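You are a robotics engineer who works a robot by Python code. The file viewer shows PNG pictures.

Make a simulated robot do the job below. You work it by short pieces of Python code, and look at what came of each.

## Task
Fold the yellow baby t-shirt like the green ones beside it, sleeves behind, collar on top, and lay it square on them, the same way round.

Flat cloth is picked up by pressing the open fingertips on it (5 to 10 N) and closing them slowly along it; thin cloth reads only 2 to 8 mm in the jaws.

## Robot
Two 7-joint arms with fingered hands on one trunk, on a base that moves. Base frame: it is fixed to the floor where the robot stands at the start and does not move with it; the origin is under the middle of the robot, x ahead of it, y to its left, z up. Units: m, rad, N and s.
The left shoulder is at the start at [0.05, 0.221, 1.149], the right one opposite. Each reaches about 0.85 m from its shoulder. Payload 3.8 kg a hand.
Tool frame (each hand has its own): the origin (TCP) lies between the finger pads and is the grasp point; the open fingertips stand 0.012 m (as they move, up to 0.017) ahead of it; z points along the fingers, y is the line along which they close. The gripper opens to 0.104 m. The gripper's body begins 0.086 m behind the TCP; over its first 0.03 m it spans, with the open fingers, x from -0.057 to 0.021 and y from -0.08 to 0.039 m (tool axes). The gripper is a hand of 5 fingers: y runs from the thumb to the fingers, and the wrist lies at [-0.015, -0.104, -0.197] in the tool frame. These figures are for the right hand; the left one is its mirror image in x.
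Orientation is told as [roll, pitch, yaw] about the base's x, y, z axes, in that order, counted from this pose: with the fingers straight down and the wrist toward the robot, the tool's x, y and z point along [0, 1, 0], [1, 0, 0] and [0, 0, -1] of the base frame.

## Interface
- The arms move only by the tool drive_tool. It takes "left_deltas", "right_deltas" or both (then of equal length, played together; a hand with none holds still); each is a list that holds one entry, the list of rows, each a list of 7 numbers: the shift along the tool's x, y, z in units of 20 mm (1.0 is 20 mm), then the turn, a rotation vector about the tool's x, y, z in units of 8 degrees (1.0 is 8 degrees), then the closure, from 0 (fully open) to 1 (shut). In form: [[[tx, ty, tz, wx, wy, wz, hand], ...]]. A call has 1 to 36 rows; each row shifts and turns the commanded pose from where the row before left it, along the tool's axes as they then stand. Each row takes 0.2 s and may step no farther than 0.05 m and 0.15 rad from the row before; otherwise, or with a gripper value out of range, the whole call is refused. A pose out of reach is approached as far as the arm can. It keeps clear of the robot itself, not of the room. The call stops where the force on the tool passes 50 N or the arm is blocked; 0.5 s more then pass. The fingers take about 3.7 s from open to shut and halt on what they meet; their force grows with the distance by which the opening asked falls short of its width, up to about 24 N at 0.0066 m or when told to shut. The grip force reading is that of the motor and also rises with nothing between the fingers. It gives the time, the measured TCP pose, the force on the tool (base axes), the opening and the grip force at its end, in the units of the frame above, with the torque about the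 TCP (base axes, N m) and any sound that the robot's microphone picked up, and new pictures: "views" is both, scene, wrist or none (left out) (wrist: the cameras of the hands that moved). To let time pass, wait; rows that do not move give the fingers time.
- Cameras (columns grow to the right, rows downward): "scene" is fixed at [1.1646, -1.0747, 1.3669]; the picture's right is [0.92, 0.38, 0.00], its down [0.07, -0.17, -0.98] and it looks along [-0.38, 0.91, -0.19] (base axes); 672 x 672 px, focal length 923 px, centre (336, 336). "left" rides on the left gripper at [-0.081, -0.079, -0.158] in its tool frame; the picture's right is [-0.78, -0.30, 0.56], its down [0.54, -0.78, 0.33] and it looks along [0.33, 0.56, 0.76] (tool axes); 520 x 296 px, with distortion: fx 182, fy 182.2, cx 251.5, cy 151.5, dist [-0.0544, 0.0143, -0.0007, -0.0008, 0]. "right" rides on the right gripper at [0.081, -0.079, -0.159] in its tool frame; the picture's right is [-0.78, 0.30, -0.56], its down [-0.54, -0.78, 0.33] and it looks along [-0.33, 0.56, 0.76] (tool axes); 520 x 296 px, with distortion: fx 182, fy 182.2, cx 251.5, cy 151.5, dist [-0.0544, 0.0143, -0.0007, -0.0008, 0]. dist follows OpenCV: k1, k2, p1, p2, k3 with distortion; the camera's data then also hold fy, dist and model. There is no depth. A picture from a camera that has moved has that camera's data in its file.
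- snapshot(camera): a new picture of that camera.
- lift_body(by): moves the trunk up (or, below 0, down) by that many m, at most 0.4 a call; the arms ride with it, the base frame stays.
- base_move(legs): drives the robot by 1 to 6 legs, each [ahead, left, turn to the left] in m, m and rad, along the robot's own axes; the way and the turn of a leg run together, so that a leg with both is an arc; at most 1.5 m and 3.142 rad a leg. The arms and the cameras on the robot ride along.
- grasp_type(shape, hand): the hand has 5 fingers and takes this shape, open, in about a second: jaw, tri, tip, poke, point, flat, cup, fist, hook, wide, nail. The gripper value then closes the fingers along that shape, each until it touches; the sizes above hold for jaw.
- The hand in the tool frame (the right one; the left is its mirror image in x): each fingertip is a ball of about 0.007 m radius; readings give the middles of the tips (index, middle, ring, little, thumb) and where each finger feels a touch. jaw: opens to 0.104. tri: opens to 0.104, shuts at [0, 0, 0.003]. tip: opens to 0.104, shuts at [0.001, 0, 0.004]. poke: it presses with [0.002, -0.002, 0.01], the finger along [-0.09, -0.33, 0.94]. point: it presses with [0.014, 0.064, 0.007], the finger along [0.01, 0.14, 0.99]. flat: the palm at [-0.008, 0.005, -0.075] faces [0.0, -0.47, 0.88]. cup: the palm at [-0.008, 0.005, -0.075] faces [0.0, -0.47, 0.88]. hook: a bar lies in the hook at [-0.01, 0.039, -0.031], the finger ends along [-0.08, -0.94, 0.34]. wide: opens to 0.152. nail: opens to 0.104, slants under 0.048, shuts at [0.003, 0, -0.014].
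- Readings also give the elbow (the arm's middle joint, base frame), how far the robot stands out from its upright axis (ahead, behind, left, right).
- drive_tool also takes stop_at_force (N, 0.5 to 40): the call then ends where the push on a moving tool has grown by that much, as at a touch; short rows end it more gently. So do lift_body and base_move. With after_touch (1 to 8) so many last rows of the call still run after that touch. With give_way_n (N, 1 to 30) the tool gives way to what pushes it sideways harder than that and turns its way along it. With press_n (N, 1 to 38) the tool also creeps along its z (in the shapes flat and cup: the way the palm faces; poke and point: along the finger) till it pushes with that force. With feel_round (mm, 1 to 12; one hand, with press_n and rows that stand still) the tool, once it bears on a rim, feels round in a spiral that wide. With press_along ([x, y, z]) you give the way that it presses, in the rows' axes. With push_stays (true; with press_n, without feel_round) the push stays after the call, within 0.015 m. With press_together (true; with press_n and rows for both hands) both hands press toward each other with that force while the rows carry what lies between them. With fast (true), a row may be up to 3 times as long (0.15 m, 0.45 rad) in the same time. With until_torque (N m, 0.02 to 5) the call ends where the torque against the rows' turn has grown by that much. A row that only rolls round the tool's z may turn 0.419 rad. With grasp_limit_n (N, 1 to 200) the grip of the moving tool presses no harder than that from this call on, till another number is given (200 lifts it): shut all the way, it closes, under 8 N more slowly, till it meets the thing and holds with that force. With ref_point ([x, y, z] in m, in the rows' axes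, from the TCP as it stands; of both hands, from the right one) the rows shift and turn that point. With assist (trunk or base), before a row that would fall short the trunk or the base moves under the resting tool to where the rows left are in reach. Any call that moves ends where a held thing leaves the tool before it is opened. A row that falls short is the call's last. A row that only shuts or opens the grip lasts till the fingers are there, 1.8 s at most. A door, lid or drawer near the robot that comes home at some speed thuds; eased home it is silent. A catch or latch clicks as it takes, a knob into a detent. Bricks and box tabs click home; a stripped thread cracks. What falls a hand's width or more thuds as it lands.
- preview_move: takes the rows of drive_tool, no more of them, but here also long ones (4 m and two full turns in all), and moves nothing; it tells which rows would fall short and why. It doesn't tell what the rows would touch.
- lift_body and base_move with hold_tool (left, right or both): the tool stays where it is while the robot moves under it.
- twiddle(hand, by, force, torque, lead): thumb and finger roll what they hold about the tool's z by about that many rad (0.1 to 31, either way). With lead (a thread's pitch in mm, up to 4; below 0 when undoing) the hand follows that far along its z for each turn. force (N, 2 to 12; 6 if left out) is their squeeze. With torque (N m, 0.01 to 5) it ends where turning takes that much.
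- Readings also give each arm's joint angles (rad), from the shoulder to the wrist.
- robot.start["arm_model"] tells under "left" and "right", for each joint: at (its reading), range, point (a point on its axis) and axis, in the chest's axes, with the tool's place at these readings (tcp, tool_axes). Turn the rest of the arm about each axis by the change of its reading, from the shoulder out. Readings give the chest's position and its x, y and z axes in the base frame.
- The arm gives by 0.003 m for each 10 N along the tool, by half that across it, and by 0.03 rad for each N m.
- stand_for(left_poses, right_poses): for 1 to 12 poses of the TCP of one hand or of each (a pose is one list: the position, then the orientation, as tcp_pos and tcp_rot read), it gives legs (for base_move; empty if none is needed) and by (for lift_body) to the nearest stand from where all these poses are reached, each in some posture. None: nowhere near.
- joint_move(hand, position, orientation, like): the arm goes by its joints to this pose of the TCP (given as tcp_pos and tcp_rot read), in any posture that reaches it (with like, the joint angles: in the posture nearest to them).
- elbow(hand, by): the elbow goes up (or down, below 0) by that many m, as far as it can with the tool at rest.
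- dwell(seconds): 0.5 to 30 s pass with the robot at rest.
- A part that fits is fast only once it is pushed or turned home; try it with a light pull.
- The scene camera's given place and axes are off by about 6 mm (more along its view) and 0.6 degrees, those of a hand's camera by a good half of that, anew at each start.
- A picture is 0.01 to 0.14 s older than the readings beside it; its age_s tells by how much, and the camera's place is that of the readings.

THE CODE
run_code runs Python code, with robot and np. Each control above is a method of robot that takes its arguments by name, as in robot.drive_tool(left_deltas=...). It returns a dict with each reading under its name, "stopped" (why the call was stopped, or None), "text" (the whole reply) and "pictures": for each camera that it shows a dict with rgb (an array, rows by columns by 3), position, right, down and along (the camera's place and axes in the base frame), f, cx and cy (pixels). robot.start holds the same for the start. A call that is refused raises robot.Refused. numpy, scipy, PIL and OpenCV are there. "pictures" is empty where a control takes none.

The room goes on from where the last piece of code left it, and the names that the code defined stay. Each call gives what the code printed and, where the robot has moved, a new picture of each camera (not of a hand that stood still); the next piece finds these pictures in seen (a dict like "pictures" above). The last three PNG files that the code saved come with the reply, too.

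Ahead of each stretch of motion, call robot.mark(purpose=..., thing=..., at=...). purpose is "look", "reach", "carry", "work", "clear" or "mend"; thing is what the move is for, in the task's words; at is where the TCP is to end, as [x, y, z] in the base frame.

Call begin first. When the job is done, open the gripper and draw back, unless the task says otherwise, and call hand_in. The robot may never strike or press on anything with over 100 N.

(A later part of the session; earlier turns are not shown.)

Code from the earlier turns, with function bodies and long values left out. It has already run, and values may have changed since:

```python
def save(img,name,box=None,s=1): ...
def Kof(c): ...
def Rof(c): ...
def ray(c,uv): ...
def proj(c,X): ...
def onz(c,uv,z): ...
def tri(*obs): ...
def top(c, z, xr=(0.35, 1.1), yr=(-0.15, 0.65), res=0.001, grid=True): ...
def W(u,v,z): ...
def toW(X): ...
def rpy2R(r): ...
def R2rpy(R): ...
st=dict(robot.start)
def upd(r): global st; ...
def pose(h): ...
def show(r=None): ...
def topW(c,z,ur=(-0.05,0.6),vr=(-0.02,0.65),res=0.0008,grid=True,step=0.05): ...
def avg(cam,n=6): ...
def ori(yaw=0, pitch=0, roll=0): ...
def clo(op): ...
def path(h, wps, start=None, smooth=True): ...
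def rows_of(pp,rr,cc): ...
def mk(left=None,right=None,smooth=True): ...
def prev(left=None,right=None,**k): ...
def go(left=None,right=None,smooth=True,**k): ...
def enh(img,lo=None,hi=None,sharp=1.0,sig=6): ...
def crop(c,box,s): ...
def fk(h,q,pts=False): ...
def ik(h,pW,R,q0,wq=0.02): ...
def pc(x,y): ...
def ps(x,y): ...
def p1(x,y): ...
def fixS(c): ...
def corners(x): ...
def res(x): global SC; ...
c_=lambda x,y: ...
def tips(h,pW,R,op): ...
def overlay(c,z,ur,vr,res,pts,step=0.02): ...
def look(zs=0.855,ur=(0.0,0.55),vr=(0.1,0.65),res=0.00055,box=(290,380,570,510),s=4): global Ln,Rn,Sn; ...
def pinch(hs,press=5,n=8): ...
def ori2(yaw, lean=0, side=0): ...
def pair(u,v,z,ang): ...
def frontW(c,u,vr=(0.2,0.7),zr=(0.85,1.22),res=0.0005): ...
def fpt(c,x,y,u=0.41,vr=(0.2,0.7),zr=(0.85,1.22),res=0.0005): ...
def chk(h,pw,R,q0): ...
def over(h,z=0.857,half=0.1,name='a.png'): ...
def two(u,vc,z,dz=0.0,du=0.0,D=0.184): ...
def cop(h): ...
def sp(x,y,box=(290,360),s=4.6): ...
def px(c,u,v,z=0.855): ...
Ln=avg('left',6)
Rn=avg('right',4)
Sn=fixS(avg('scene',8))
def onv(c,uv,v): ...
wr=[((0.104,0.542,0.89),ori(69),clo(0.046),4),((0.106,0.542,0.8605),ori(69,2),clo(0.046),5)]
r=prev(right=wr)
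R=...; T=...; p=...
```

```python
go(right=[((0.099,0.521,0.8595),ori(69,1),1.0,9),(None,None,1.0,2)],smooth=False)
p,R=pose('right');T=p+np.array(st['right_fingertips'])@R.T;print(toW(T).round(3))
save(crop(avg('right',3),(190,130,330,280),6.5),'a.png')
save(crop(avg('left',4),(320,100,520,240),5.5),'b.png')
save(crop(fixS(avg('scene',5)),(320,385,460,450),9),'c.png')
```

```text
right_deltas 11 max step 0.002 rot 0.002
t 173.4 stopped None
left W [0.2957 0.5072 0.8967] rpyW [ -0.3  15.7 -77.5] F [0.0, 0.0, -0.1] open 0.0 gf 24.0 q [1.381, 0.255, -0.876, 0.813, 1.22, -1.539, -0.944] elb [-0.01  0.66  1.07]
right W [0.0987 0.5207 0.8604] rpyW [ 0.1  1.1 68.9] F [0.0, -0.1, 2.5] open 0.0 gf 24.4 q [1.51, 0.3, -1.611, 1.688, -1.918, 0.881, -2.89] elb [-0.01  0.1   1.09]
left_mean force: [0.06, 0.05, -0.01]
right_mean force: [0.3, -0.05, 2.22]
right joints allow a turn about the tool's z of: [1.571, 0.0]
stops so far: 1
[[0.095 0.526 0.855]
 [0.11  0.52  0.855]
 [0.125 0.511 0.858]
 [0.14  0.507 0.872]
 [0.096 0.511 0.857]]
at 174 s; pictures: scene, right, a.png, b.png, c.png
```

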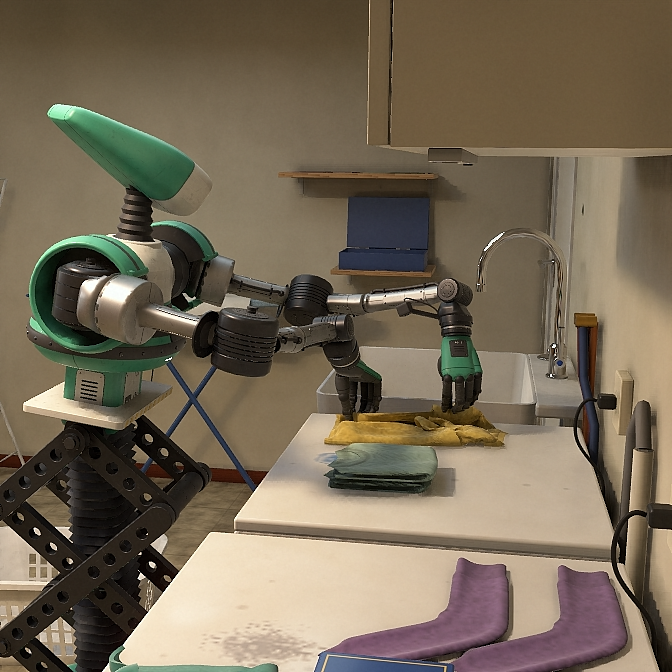

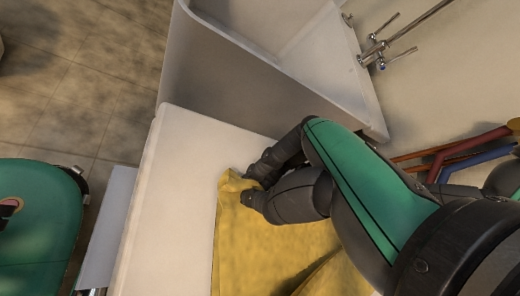

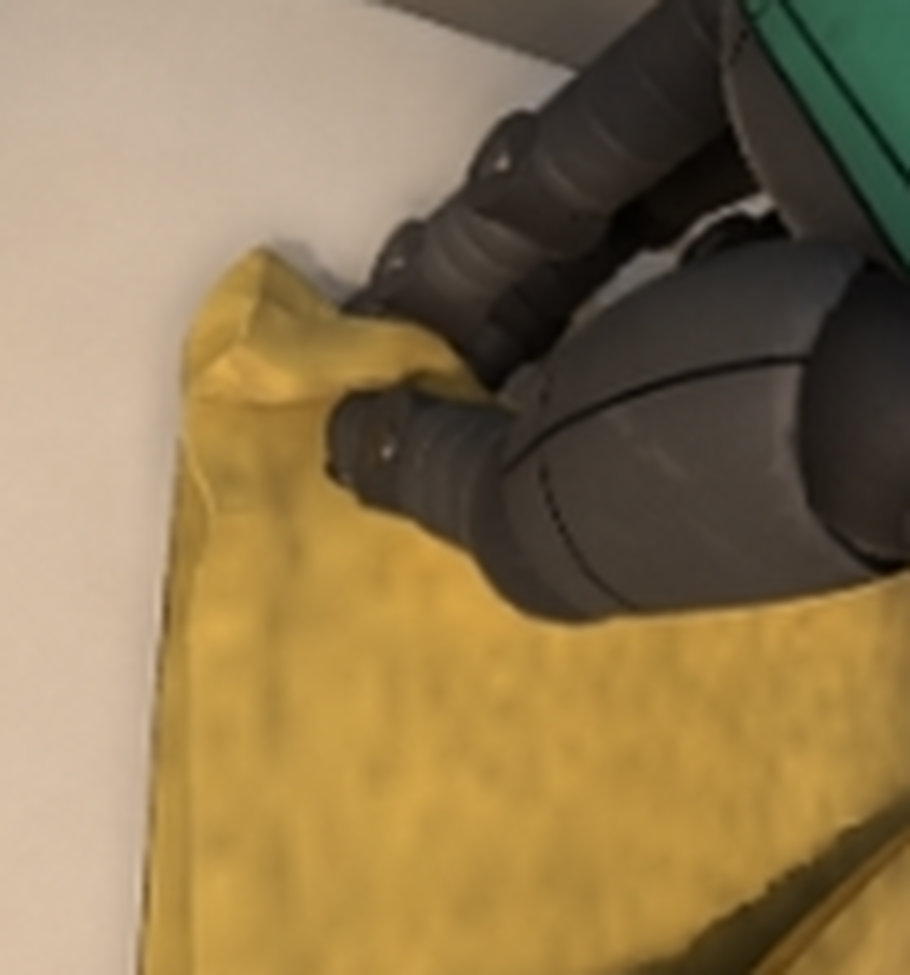

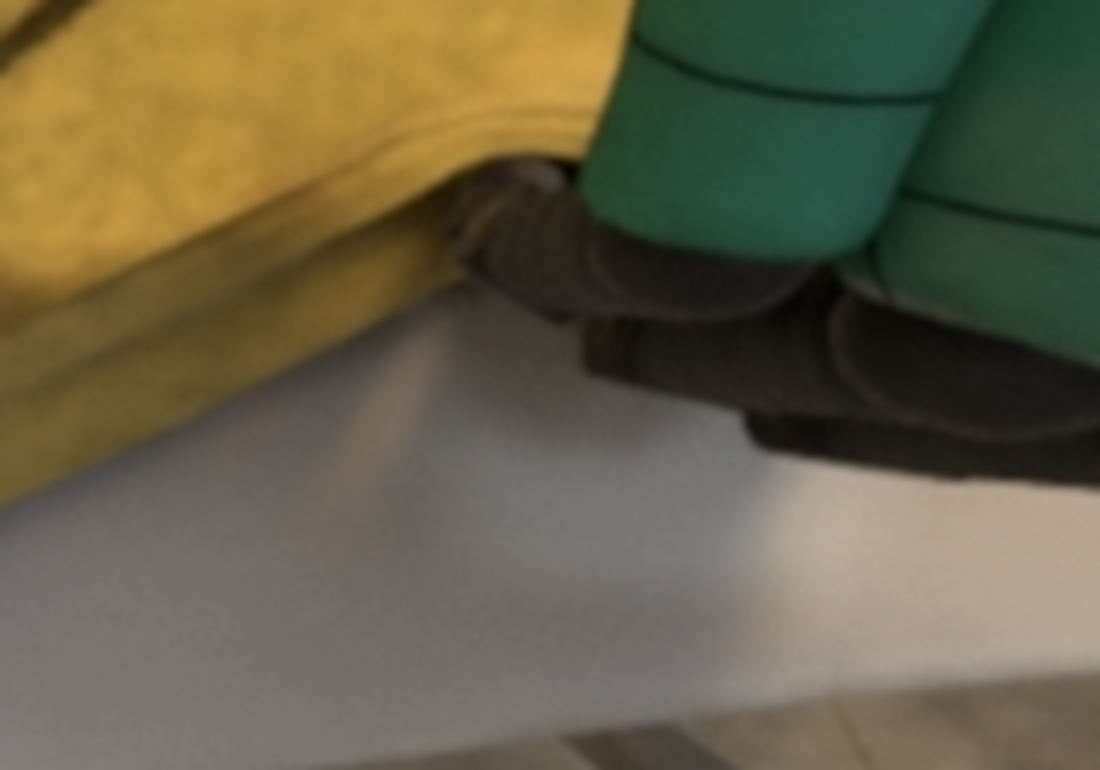

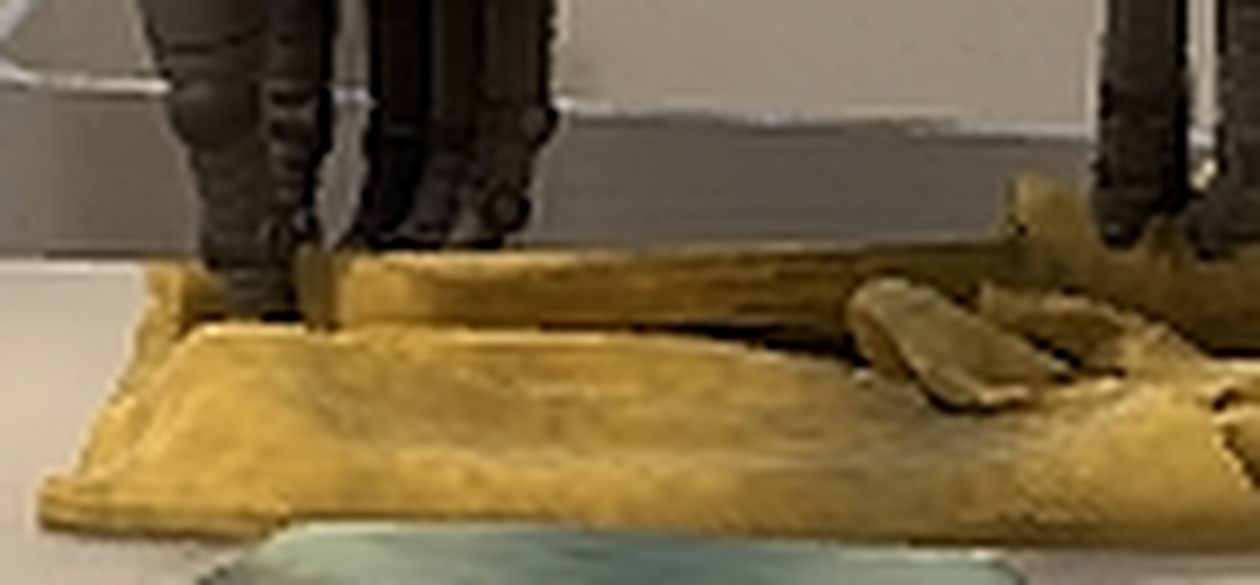

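```python
robot.mark(purpose='work',thing='fold the left side and sleeve of the yellow t-shirt',at=W(0.102,0.482,0.875).tolist())
wl=[((0.297,0.500,0.897),ori(-77,19),None,4),((0.299,0.484,0.892),ori(-77,25),None,6)]
wr=[((0.099,0.510,0.878),ori(74,-12),None,4),((0.101,0.484,0.878),ori(82,-32),None,6)]
r=prev(left=wl,right=wr)
if 'every row is in reach' in r['text']:
    go(left=wl,right=wr)
    look(ur=(0,0.44),vr=(0.22,0.66),res=0.00042,box=(290,370,530,490),s=4.6)
```

```text
left_deltas 10 max step 0.003 rot 0.017
right_deltas 10 max step 0.007 rot 0.063
every row is in reach
left fingertips at the last pose, as now bent (base frame): [[0.726, 0.616, 0.889], [0.743, 0.623, 0.886], [0.757, 0.63, 0.891], [0.773, 0.63, 0.901], [0.731, 0.624, 0.892]]
right fingertips at the last pose, as now bent (base frame): [[0.531, 0.578, 0.875], [0.549, 0.579, 0.875], [0.566, 0.575, 0.877], [0.581, 0.571, 0.889], [0.539, 0.566, 0.869]]
left_deltas 10 max step 0.003 rot 0.017
right_deltas 10 max step 0.007 rot 0.063
t 177.1 stopped None
left W [0.2999 0.4838 0.8921] rpyW [  0.3  25.1 -76.4] F [0.1, 0.1, 0.1] open 0.0 gf 23.8 q [1.477, 0.084, -0.974, 0.597, 1.124, -1.55, -0.922] elb [-0.    0.61  1.1 ]
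right W [0.1007 0.4839 0.8769] rpyW [  0.  -31.8  81.8] F [0.7, -0.5, 0.1] open 0.0 gf 23.9 q [1.96, 0.442, -2.34, 1.819, -1.963, -0.351, -2.747] elb [-0.02  0.06  1.2 ]
left joints allow a turn about the tool's z of: [0.0, -2.443]
right joints allow a turn about the tool's z of: [0.175, -1.396]
stops so far: 1
at 177 s; pictures: scene, right, left, a.png, b.png, c.png
```

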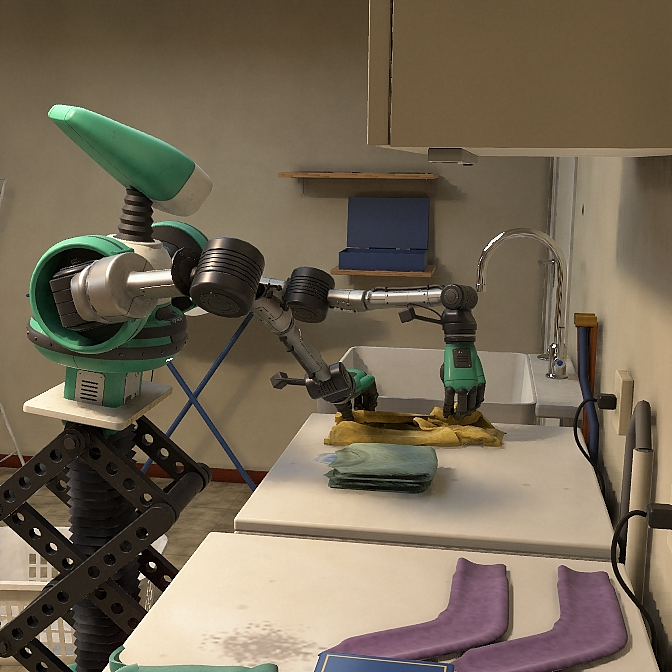

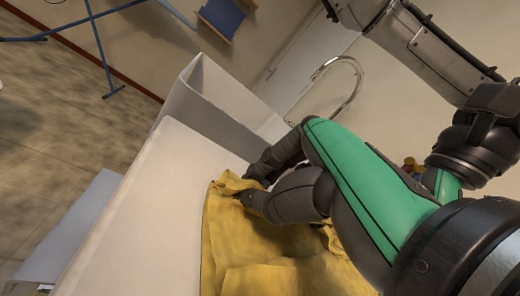

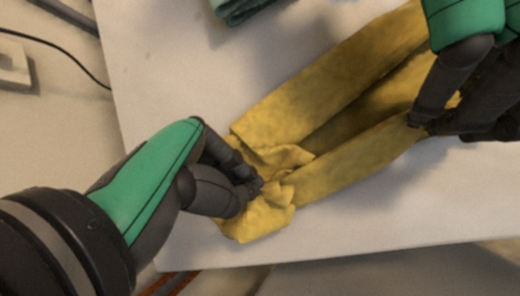

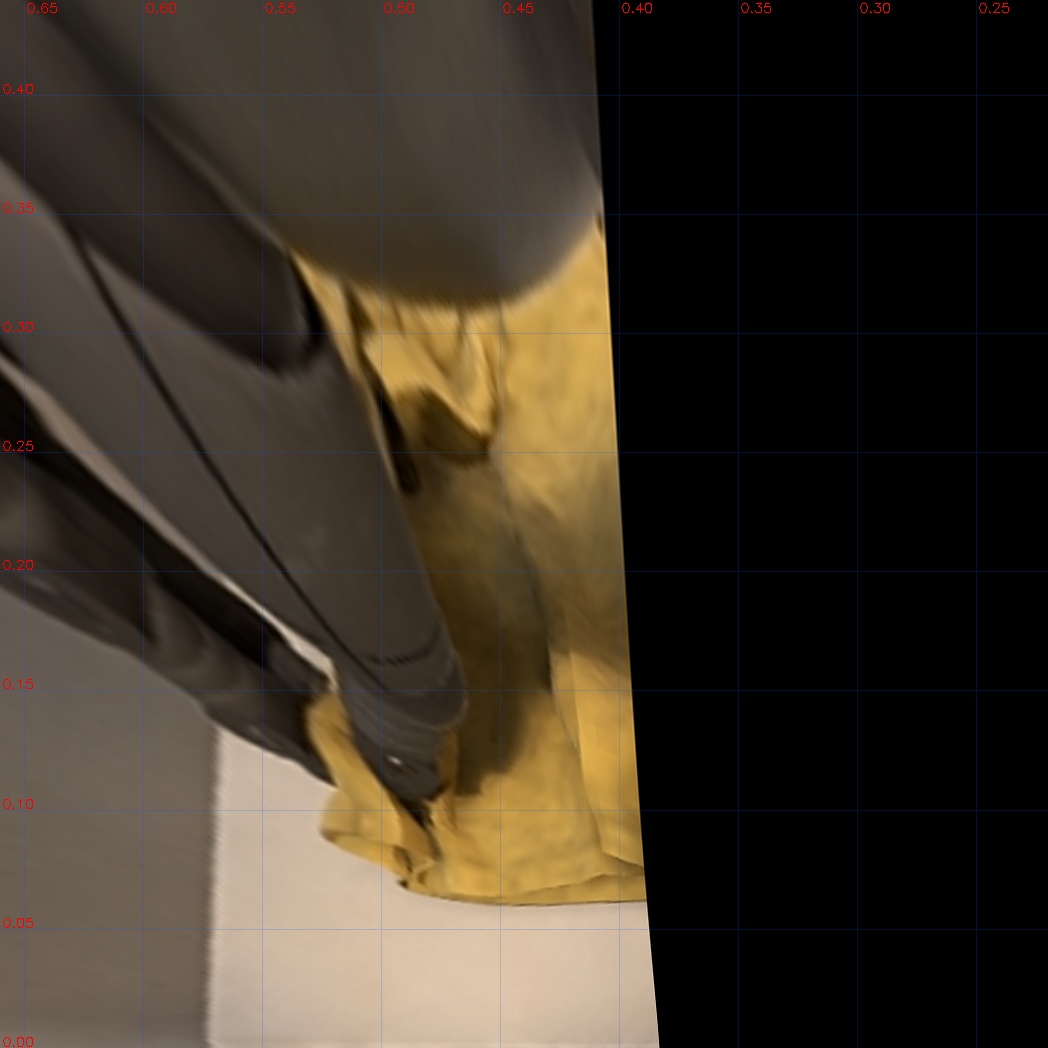

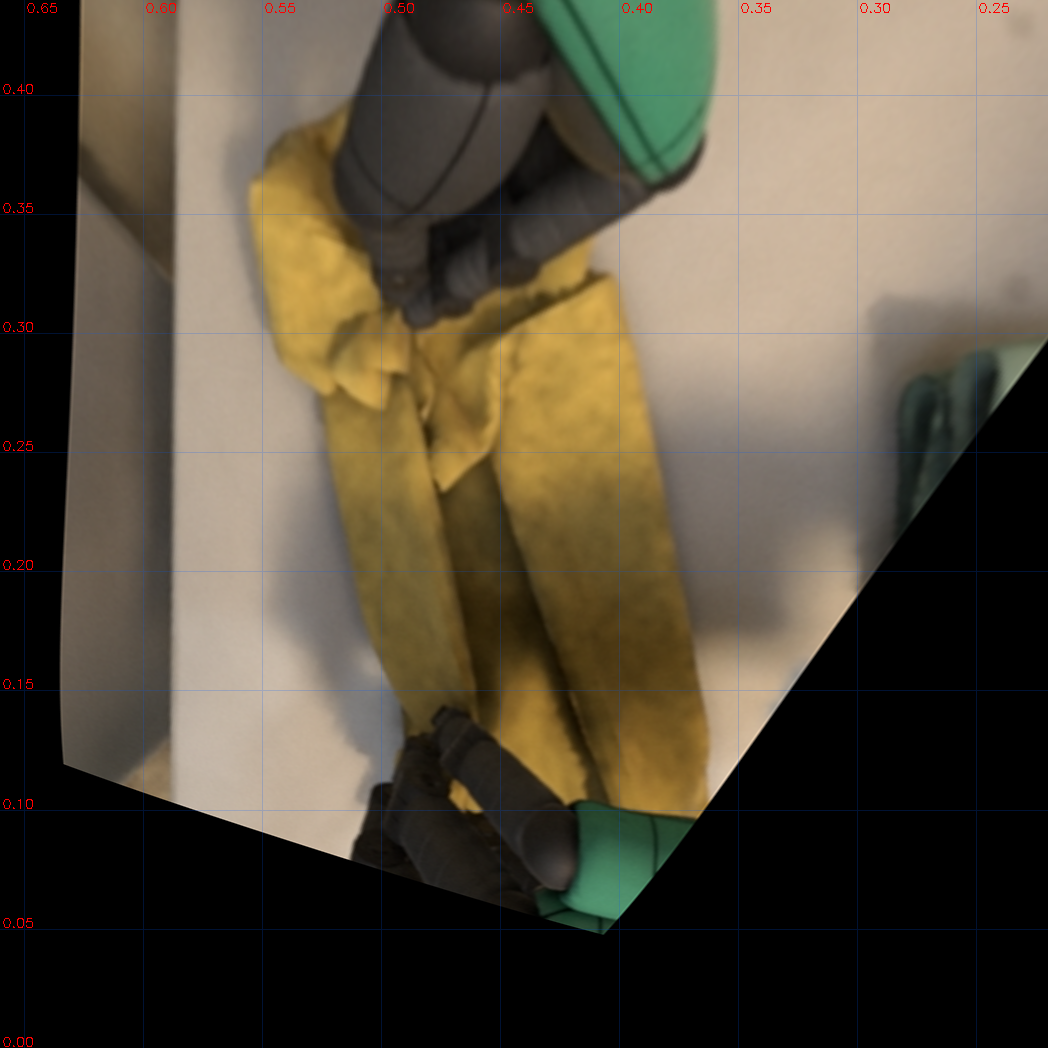

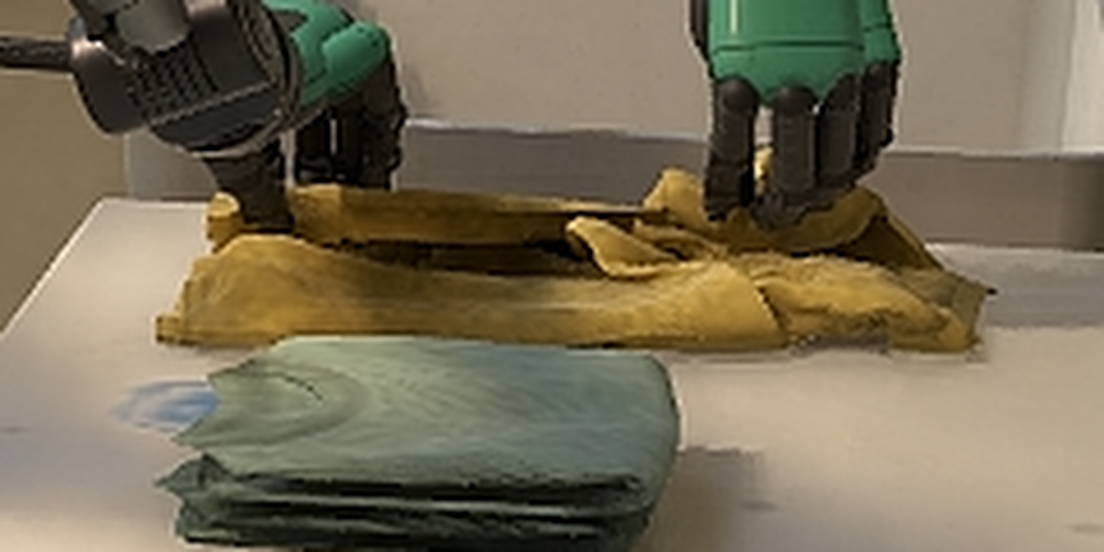

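```python
save(crop(Rn,(180,140,320,296),6.5),'a.png')
save(crop(Ln,(190,110,350,260),6.5),'b.png')
Sn=fixS(avg('scene',8));save(crop(Sn,(320,385,520,455),7),'c.png')
print(toW(Ln['position']),toW(Rn['position']))
```

```text
[0.21912698 0.46748572 1.068     ] [-9.51481718e-04  3.46627775e-01  9.69300000e-01]
at 177 s; pictures: a.png, b.png, c.png
```

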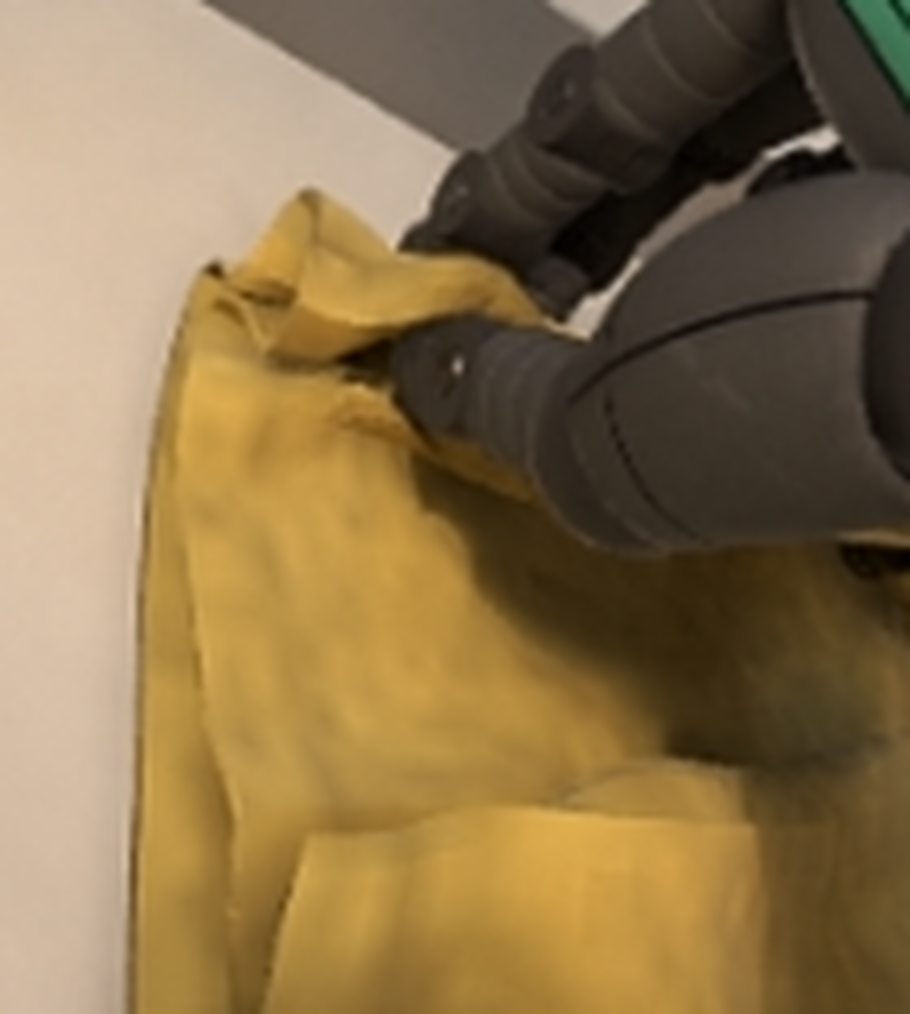

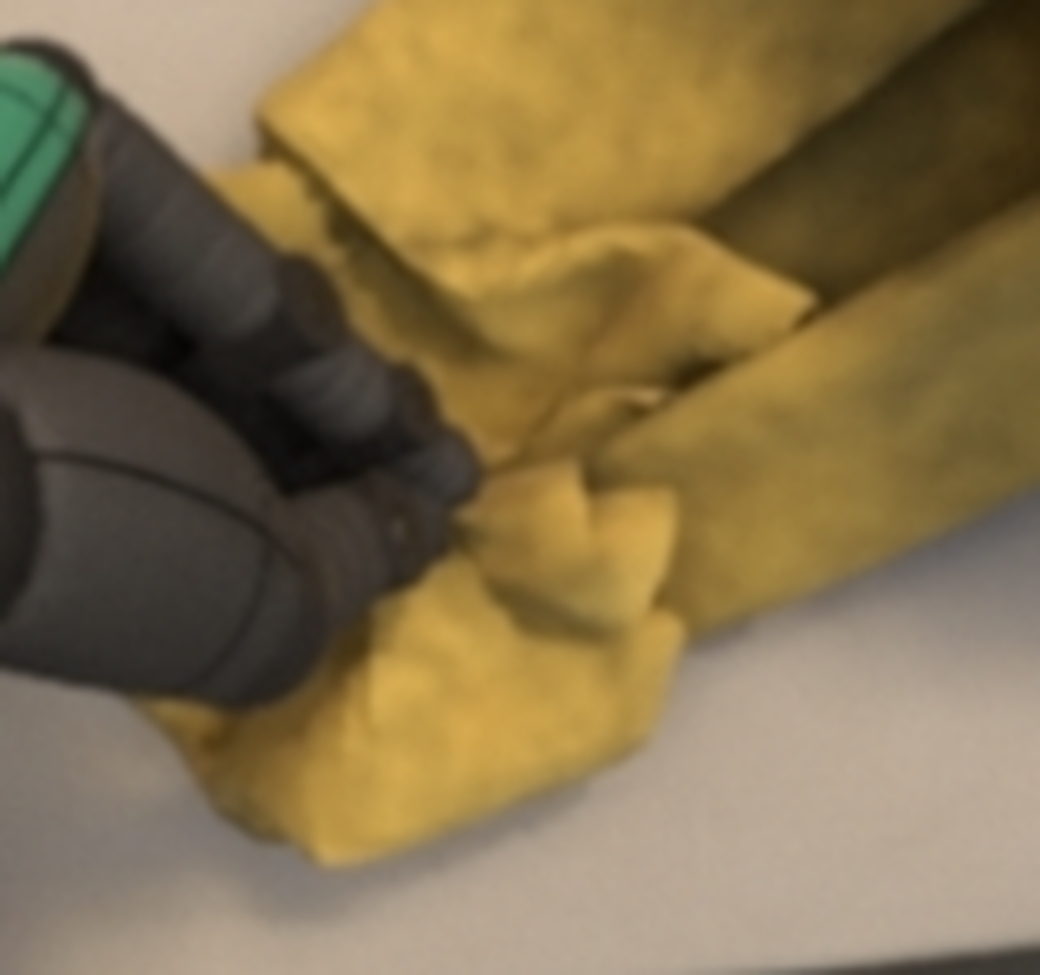

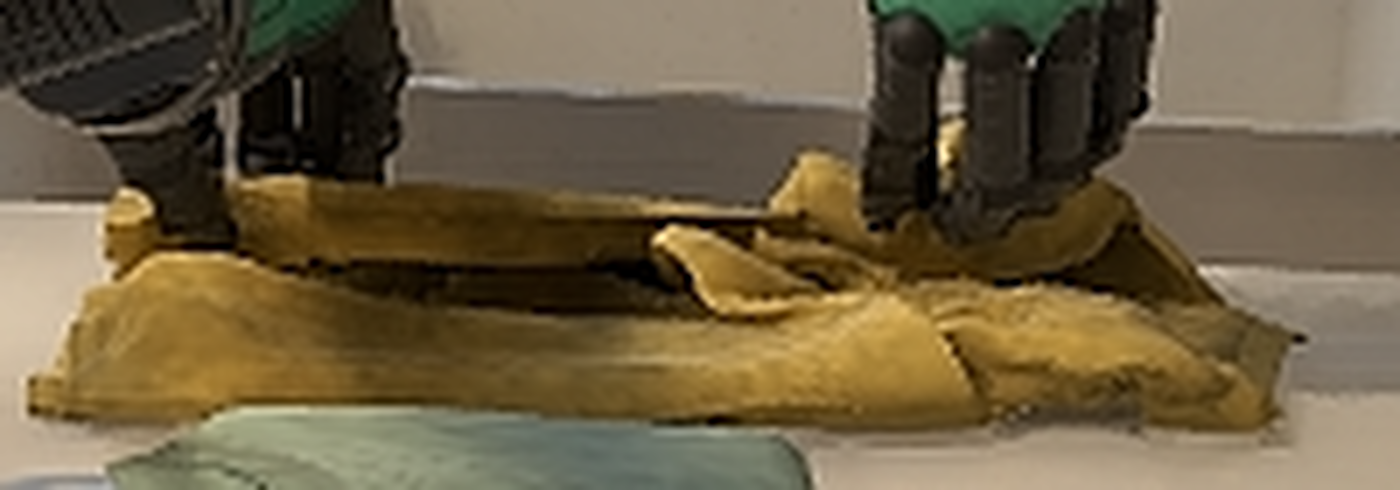

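```python
wl=[((0.300,0.477,0.882),ori(-77,25),None,4),((0.301,0.474,0.886),ori(-77,20),clo(0.02),5),((0.297,0.48,0.915),ori(-77,10),clo(0.03),4),((0.29,0.50,0.96),ori(-77,0),clo(0.034),4)]
wr=[((0.102,0.472,0.873),ori(82,-32),None,4),((0.103,0.458,0.874),ori(80,-14),clo(0.018),5),((0.104,0.446,0.895),ori(74,-8),clo(0.03),4),((0.12,0.42,0.96),ori(50,0),clo(0.034),4)]
r=prev(left=wl,right=wr)
if 'every row is in reach' in r['text']:
    go(left=[wl[0]],right=[wr[0]])
    robot.mark(purpose='clear',thing='left side fold of the yellow t-shirt',at=W(0.12,0.42,0.96).tolist())
    go(left=wl[1:],right=wr[1:])
    look(ur=(0,0.44),vr=(0.22,0.66),res=0.00042,box=(290,370,530,490),s=4.6)
```

```text
left_deltas 17 max step 0.015 rot 0.044
right_deltas 17 max step 0.023 rot 0.11
right hand would fall short: row 16, 17 (row 16: joint 3 at its end (1 is at the shoulder); short by 0.015 m and 0.087 rad; another posture of the arm reaches the last pose; with assist the robot looks for a place from which the rows are in reach)
left fingertips at the last pose, as now bent (base frame): [[0.713, 0.629, 0.956], [0.731, 0.634, 0.954], [0.744, 0.643, 0.959], [0.758, 0.647, 0.971], [0.718, 0.636, 0.958]]
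right fingertips at the last pose, as now bent (base frame): [[0.568, 0.522, 0.955], [0.583, 0.513, 0.955], [0.596, 0.502, 0.959], [0.61, 0.497, 0.972], [0.567, 0.506, 0.957]]
at 177 s; pictures: scene
```

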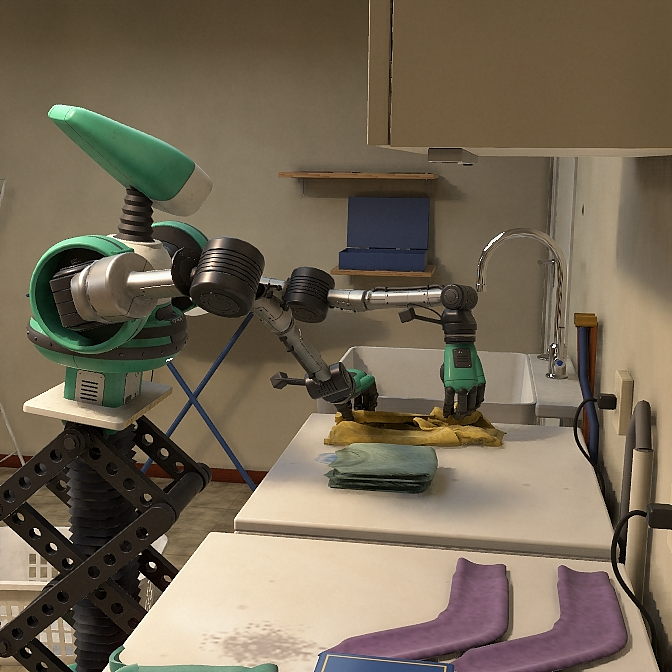

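```python
opts={
'a':[((0.102,0.472,0.873),ori(76,-30),None,4),((0.103,0.458,0.874),ori(68,-14),clo(0.018),5),((0.104,0.446,0.895),ori(58,-8),clo(0.03),4),((0.12,0.42,0.96),ori(35,0),clo(0.034),5)],
'b':[((0.102,0.472,0.873),ori(74,-26),None,4),((0.103,0.458,0.874),ori(62,-12),clo(0.018),5),((0.104,0.446,0.895),ori(50,-6),clo(0.03),4),((0.12,0.42,0.96),ori(30,0),clo(0.034),5)],
'c':[((0.102,0.472,0.873),ori(78,-22),None,4),((0.103,0.458,0.874),ori(70,-6),clo(0.018),5),((0.104,0.446,0.895),ori(55,0),clo(0.03),4),((0.12,0.42,0.96),ori(30,0),clo(0.034),5)]}
for k,w in opts.items():
    print(k);prev(right=w)
```

```text
a
right_deltas 18 max step 0.018 rot 0.085
every row is in reach
right fingertips at the last pose, as now bent (base frame): [[0.57, 0.522, 0.955], [0.582, 0.51, 0.955], [0.592, 0.495, 0.959], [0.604, 0.487, 0.972], [0.565, 0.507, 0.957]]
b
right_deltas 18 max step 0.018 rot 0.073
every row is in reach
right fingertips at the last pose, as now bent (base frame): [[0.571, 0.522, 0.955], [0.581, 0.509, 0.955], [0.59, 0.494, 0.959], [0.602, 0.484, 0.972], [0.564, 0.508, 0.957]]
c
right_deltas 18 max step 0.018 rot 0.087
every row is in reach
right fingertips at the last pose, as now bent (base frame): [[0.571, 0.522, 0.955], [0.581, 0.509, 0.955], [0.59, 0.494, 0.959], [0.602, 0.484, 0.972], [0.564, 0.508, 0.957]]
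at 177 s; pictures: scene
```

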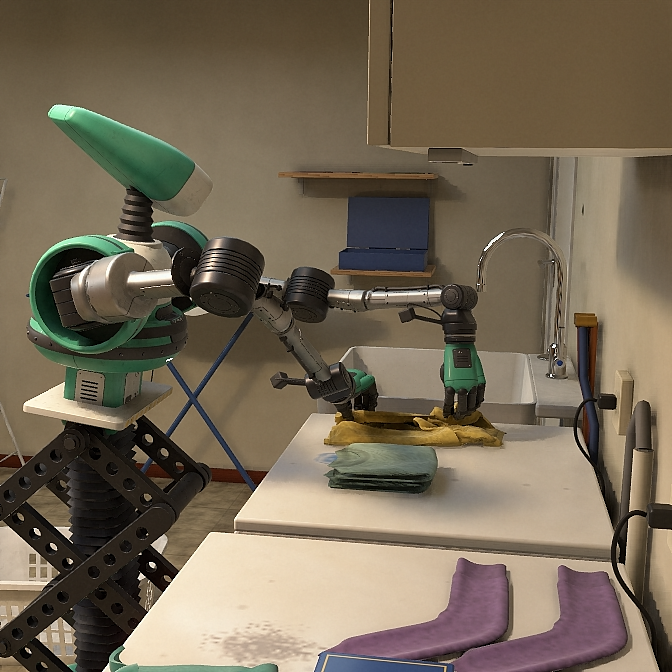

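```python
wl=[((0.300,0.477,0.882),ori(-77,25),None,4),((0.301,0.474,0.886),ori(-77,20),clo(0.02),5),((0.297,0.48,0.915),ori(-77,10),clo(0.03),4),((0.29,0.51,0.96),ori(-70,0),clo(0.034),5)]
wr=opts['a']
r=prev(left=wl,right=wr)
if 'every row is in reach' in r['text']:
    go(left=[wl[0]],right=[wr[0]])
    robot.mark(purpose='clear',thing='left side fold of the yellow t-shirt',at=W(0.12,0.42,0.96).tolist())
    go(left=wl[1:],right=wr[1:])
    look(ur=(0,0.44),vr=(0.22,0.66),res=0.00042,box=(290,370,530,490),s=4.6)
```

```text
left_deltas 18 max step 0.013 rot 0.044
right_deltas 18 max step 0.018 rot 0.085
every row is in reach
left fingertips at the last pose, as now bent (base frame): [[0.711, 0.638, 0.956], [0.728, 0.646, 0.954], [0.74, 0.656, 0.959], [0.754, 0.662, 0.971], [0.715, 0.646, 0.958]]
right fingertips at the last pose, as now bent (base frame): [[0.57, 0.522, 0.955], [0.582, 0.51, 0.955], [0.592, 0.495, 0.959], [0.604, 0.487, 0.972], [0.565, 0.507, 0.957]]
left_deltas 4 max step 0.003 rot 0.002
right_deltas 4 max step 0.003 rot 0.026
t 178.5 stopped None
left W [0.2997 0.4775 0.8813] rpyW [  0.3  25.1 -76.9] F [0.1, 0.3, 0.2] open 0.0 gf 23.4 q [1.468, 0.061, -0.977, 0.564, 1.121, -1.525, -0.937] elb [-0.    0.6   1.09]
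right W [0.1027 0.4725 0.8739] rpyW [  0.1 -30.2  76. ] F [0.3, 0.2, 0.2] open 0.0 gf 24.3 q [1.775, 0.611, -2.11, 1.89, -2.007, -0.099, -2.834] elb [-0.04  0.02  1.15]
left joints allow a turn about the tool's z of: [0.0, -2.269]
right joints allow a turn about the tool's z of: [0.0, -1.396]
stops so far: 1
left_deltas 14 max step 0.013 rot 0.044
right_deltas 14 max step 0.018 rot 0.085
t 181.9 stopped None
left W [0.2903 0.5094 0.9599] rpyW [ -0.1   0.3 -70.2] F [0.4, 0.0, 0.0] open 0.0324 gf 0.0 q [1.293, 0.426, -0.71, 1.114, 1.351, -1.487, -0.77] elb [-0.03  0.71  1.06]
right W [0.1194 0.4195 0.9595] rpyW [-0.1  0.  35.1] F [0.2, 0.1, -0.1] open 0.0349 gf 0.0 q [1.979, 0.562, -1.808, 2.028, -1.957, 0.988, -2.117] elb [-0.03  0.03  1.21]
left joints allow a turn about the tool's z of: [0.524, -2.967]
right joints allow a turn about the tool's z of: [5.934, -0.524]
stops so far: 1
at 182 s; pictures: scene, right, left, a.png, b.png, c.png
```

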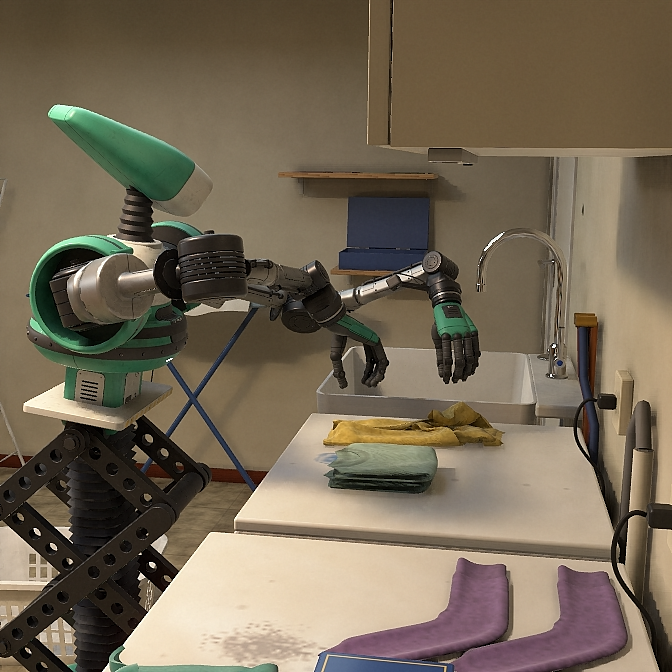

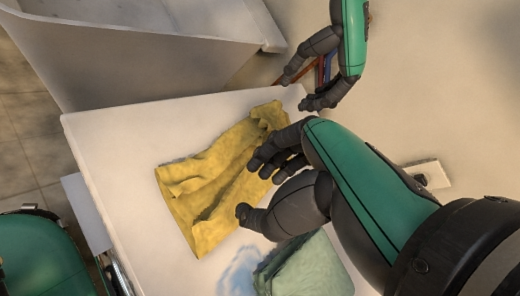

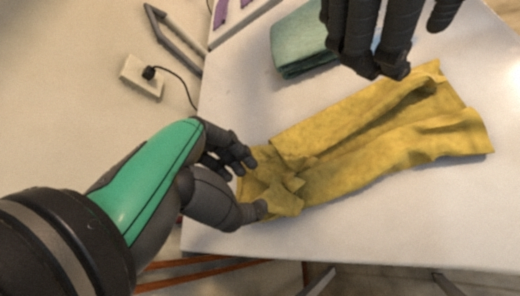

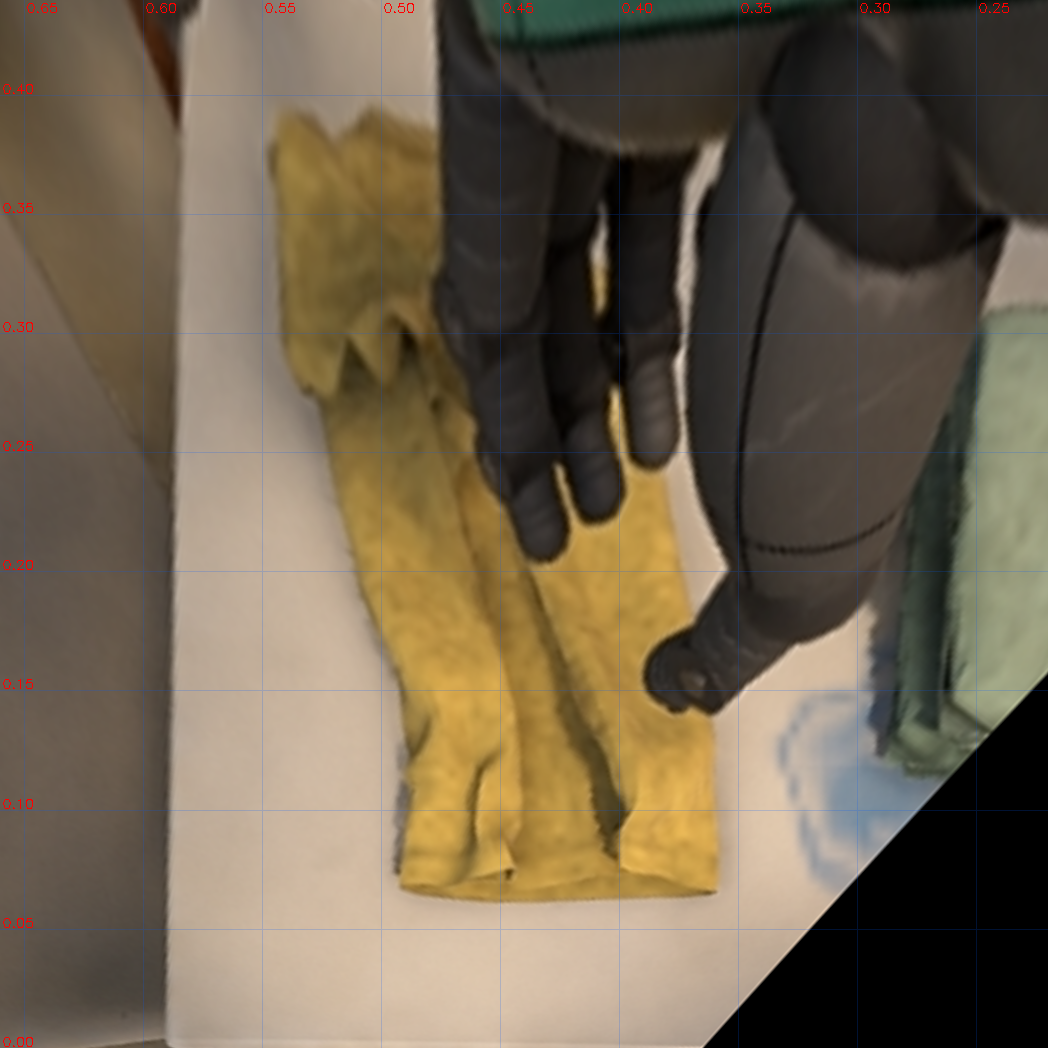

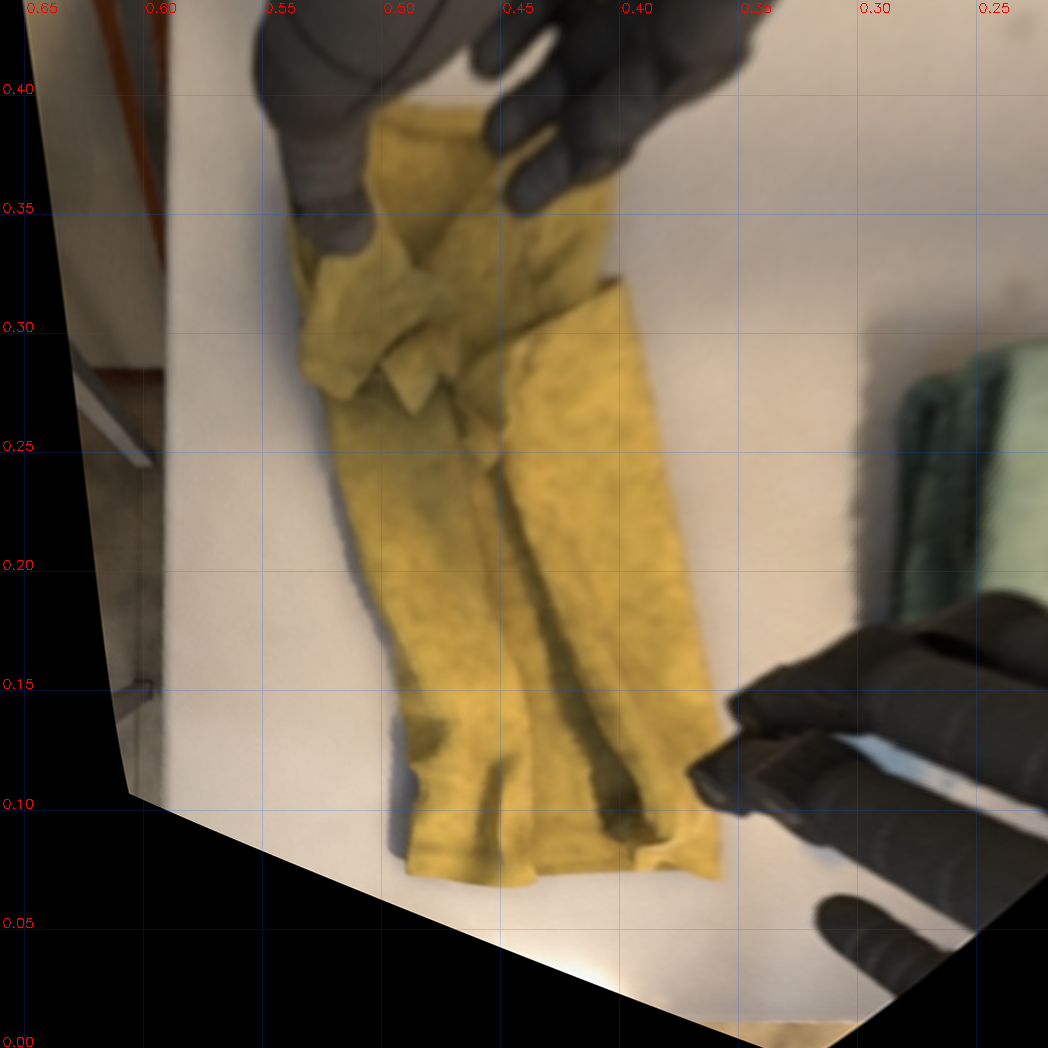

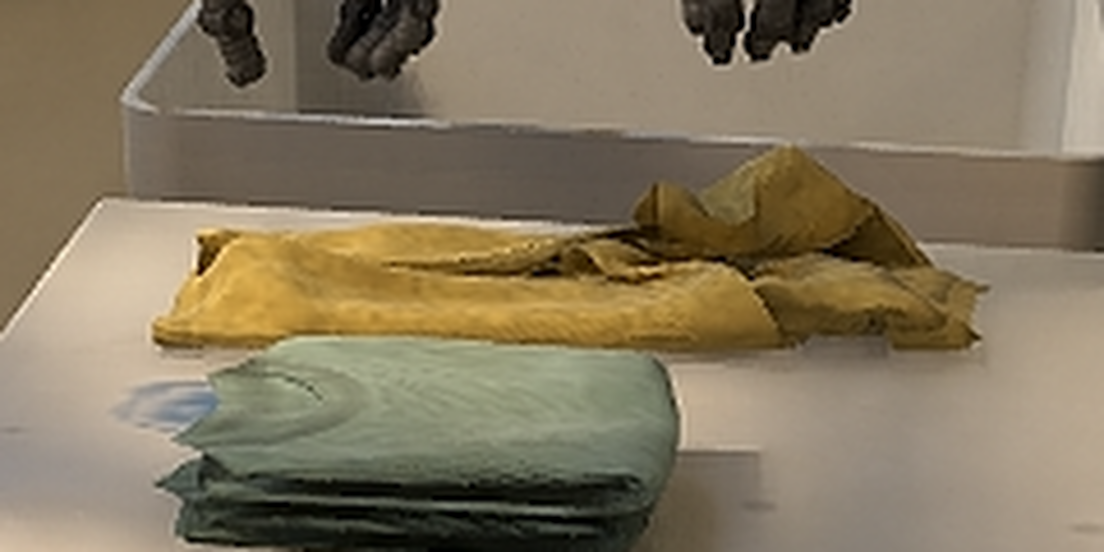

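```python
Rn=avg('right',5);Ln=avg('left',6);Sn=fixS(avg('scene',8))
save(crop(Rn,(225,85,315,165),11),'a.png')
save(crop(Ln,(220,125,330,235),9),'b.png')
save(crop(Sn,(400,390,520,460),10),'c.png')
for v in (0.5,0.515,0.53): print(onv(Sn,(461.7,402.2),v))
print(toW(Ln['position']),toW(Rn['position']))
```

```text
[0.32  0.5   0.908]
[0.32  0.515 0.904]
[0.32 0.53 0.9 ]
[0.18774232 0.55412153 1.1186    ] [0.00890458 0.44081434 1.1169    ]
at 182 s; pictures: a.png, b.png, c.png
```

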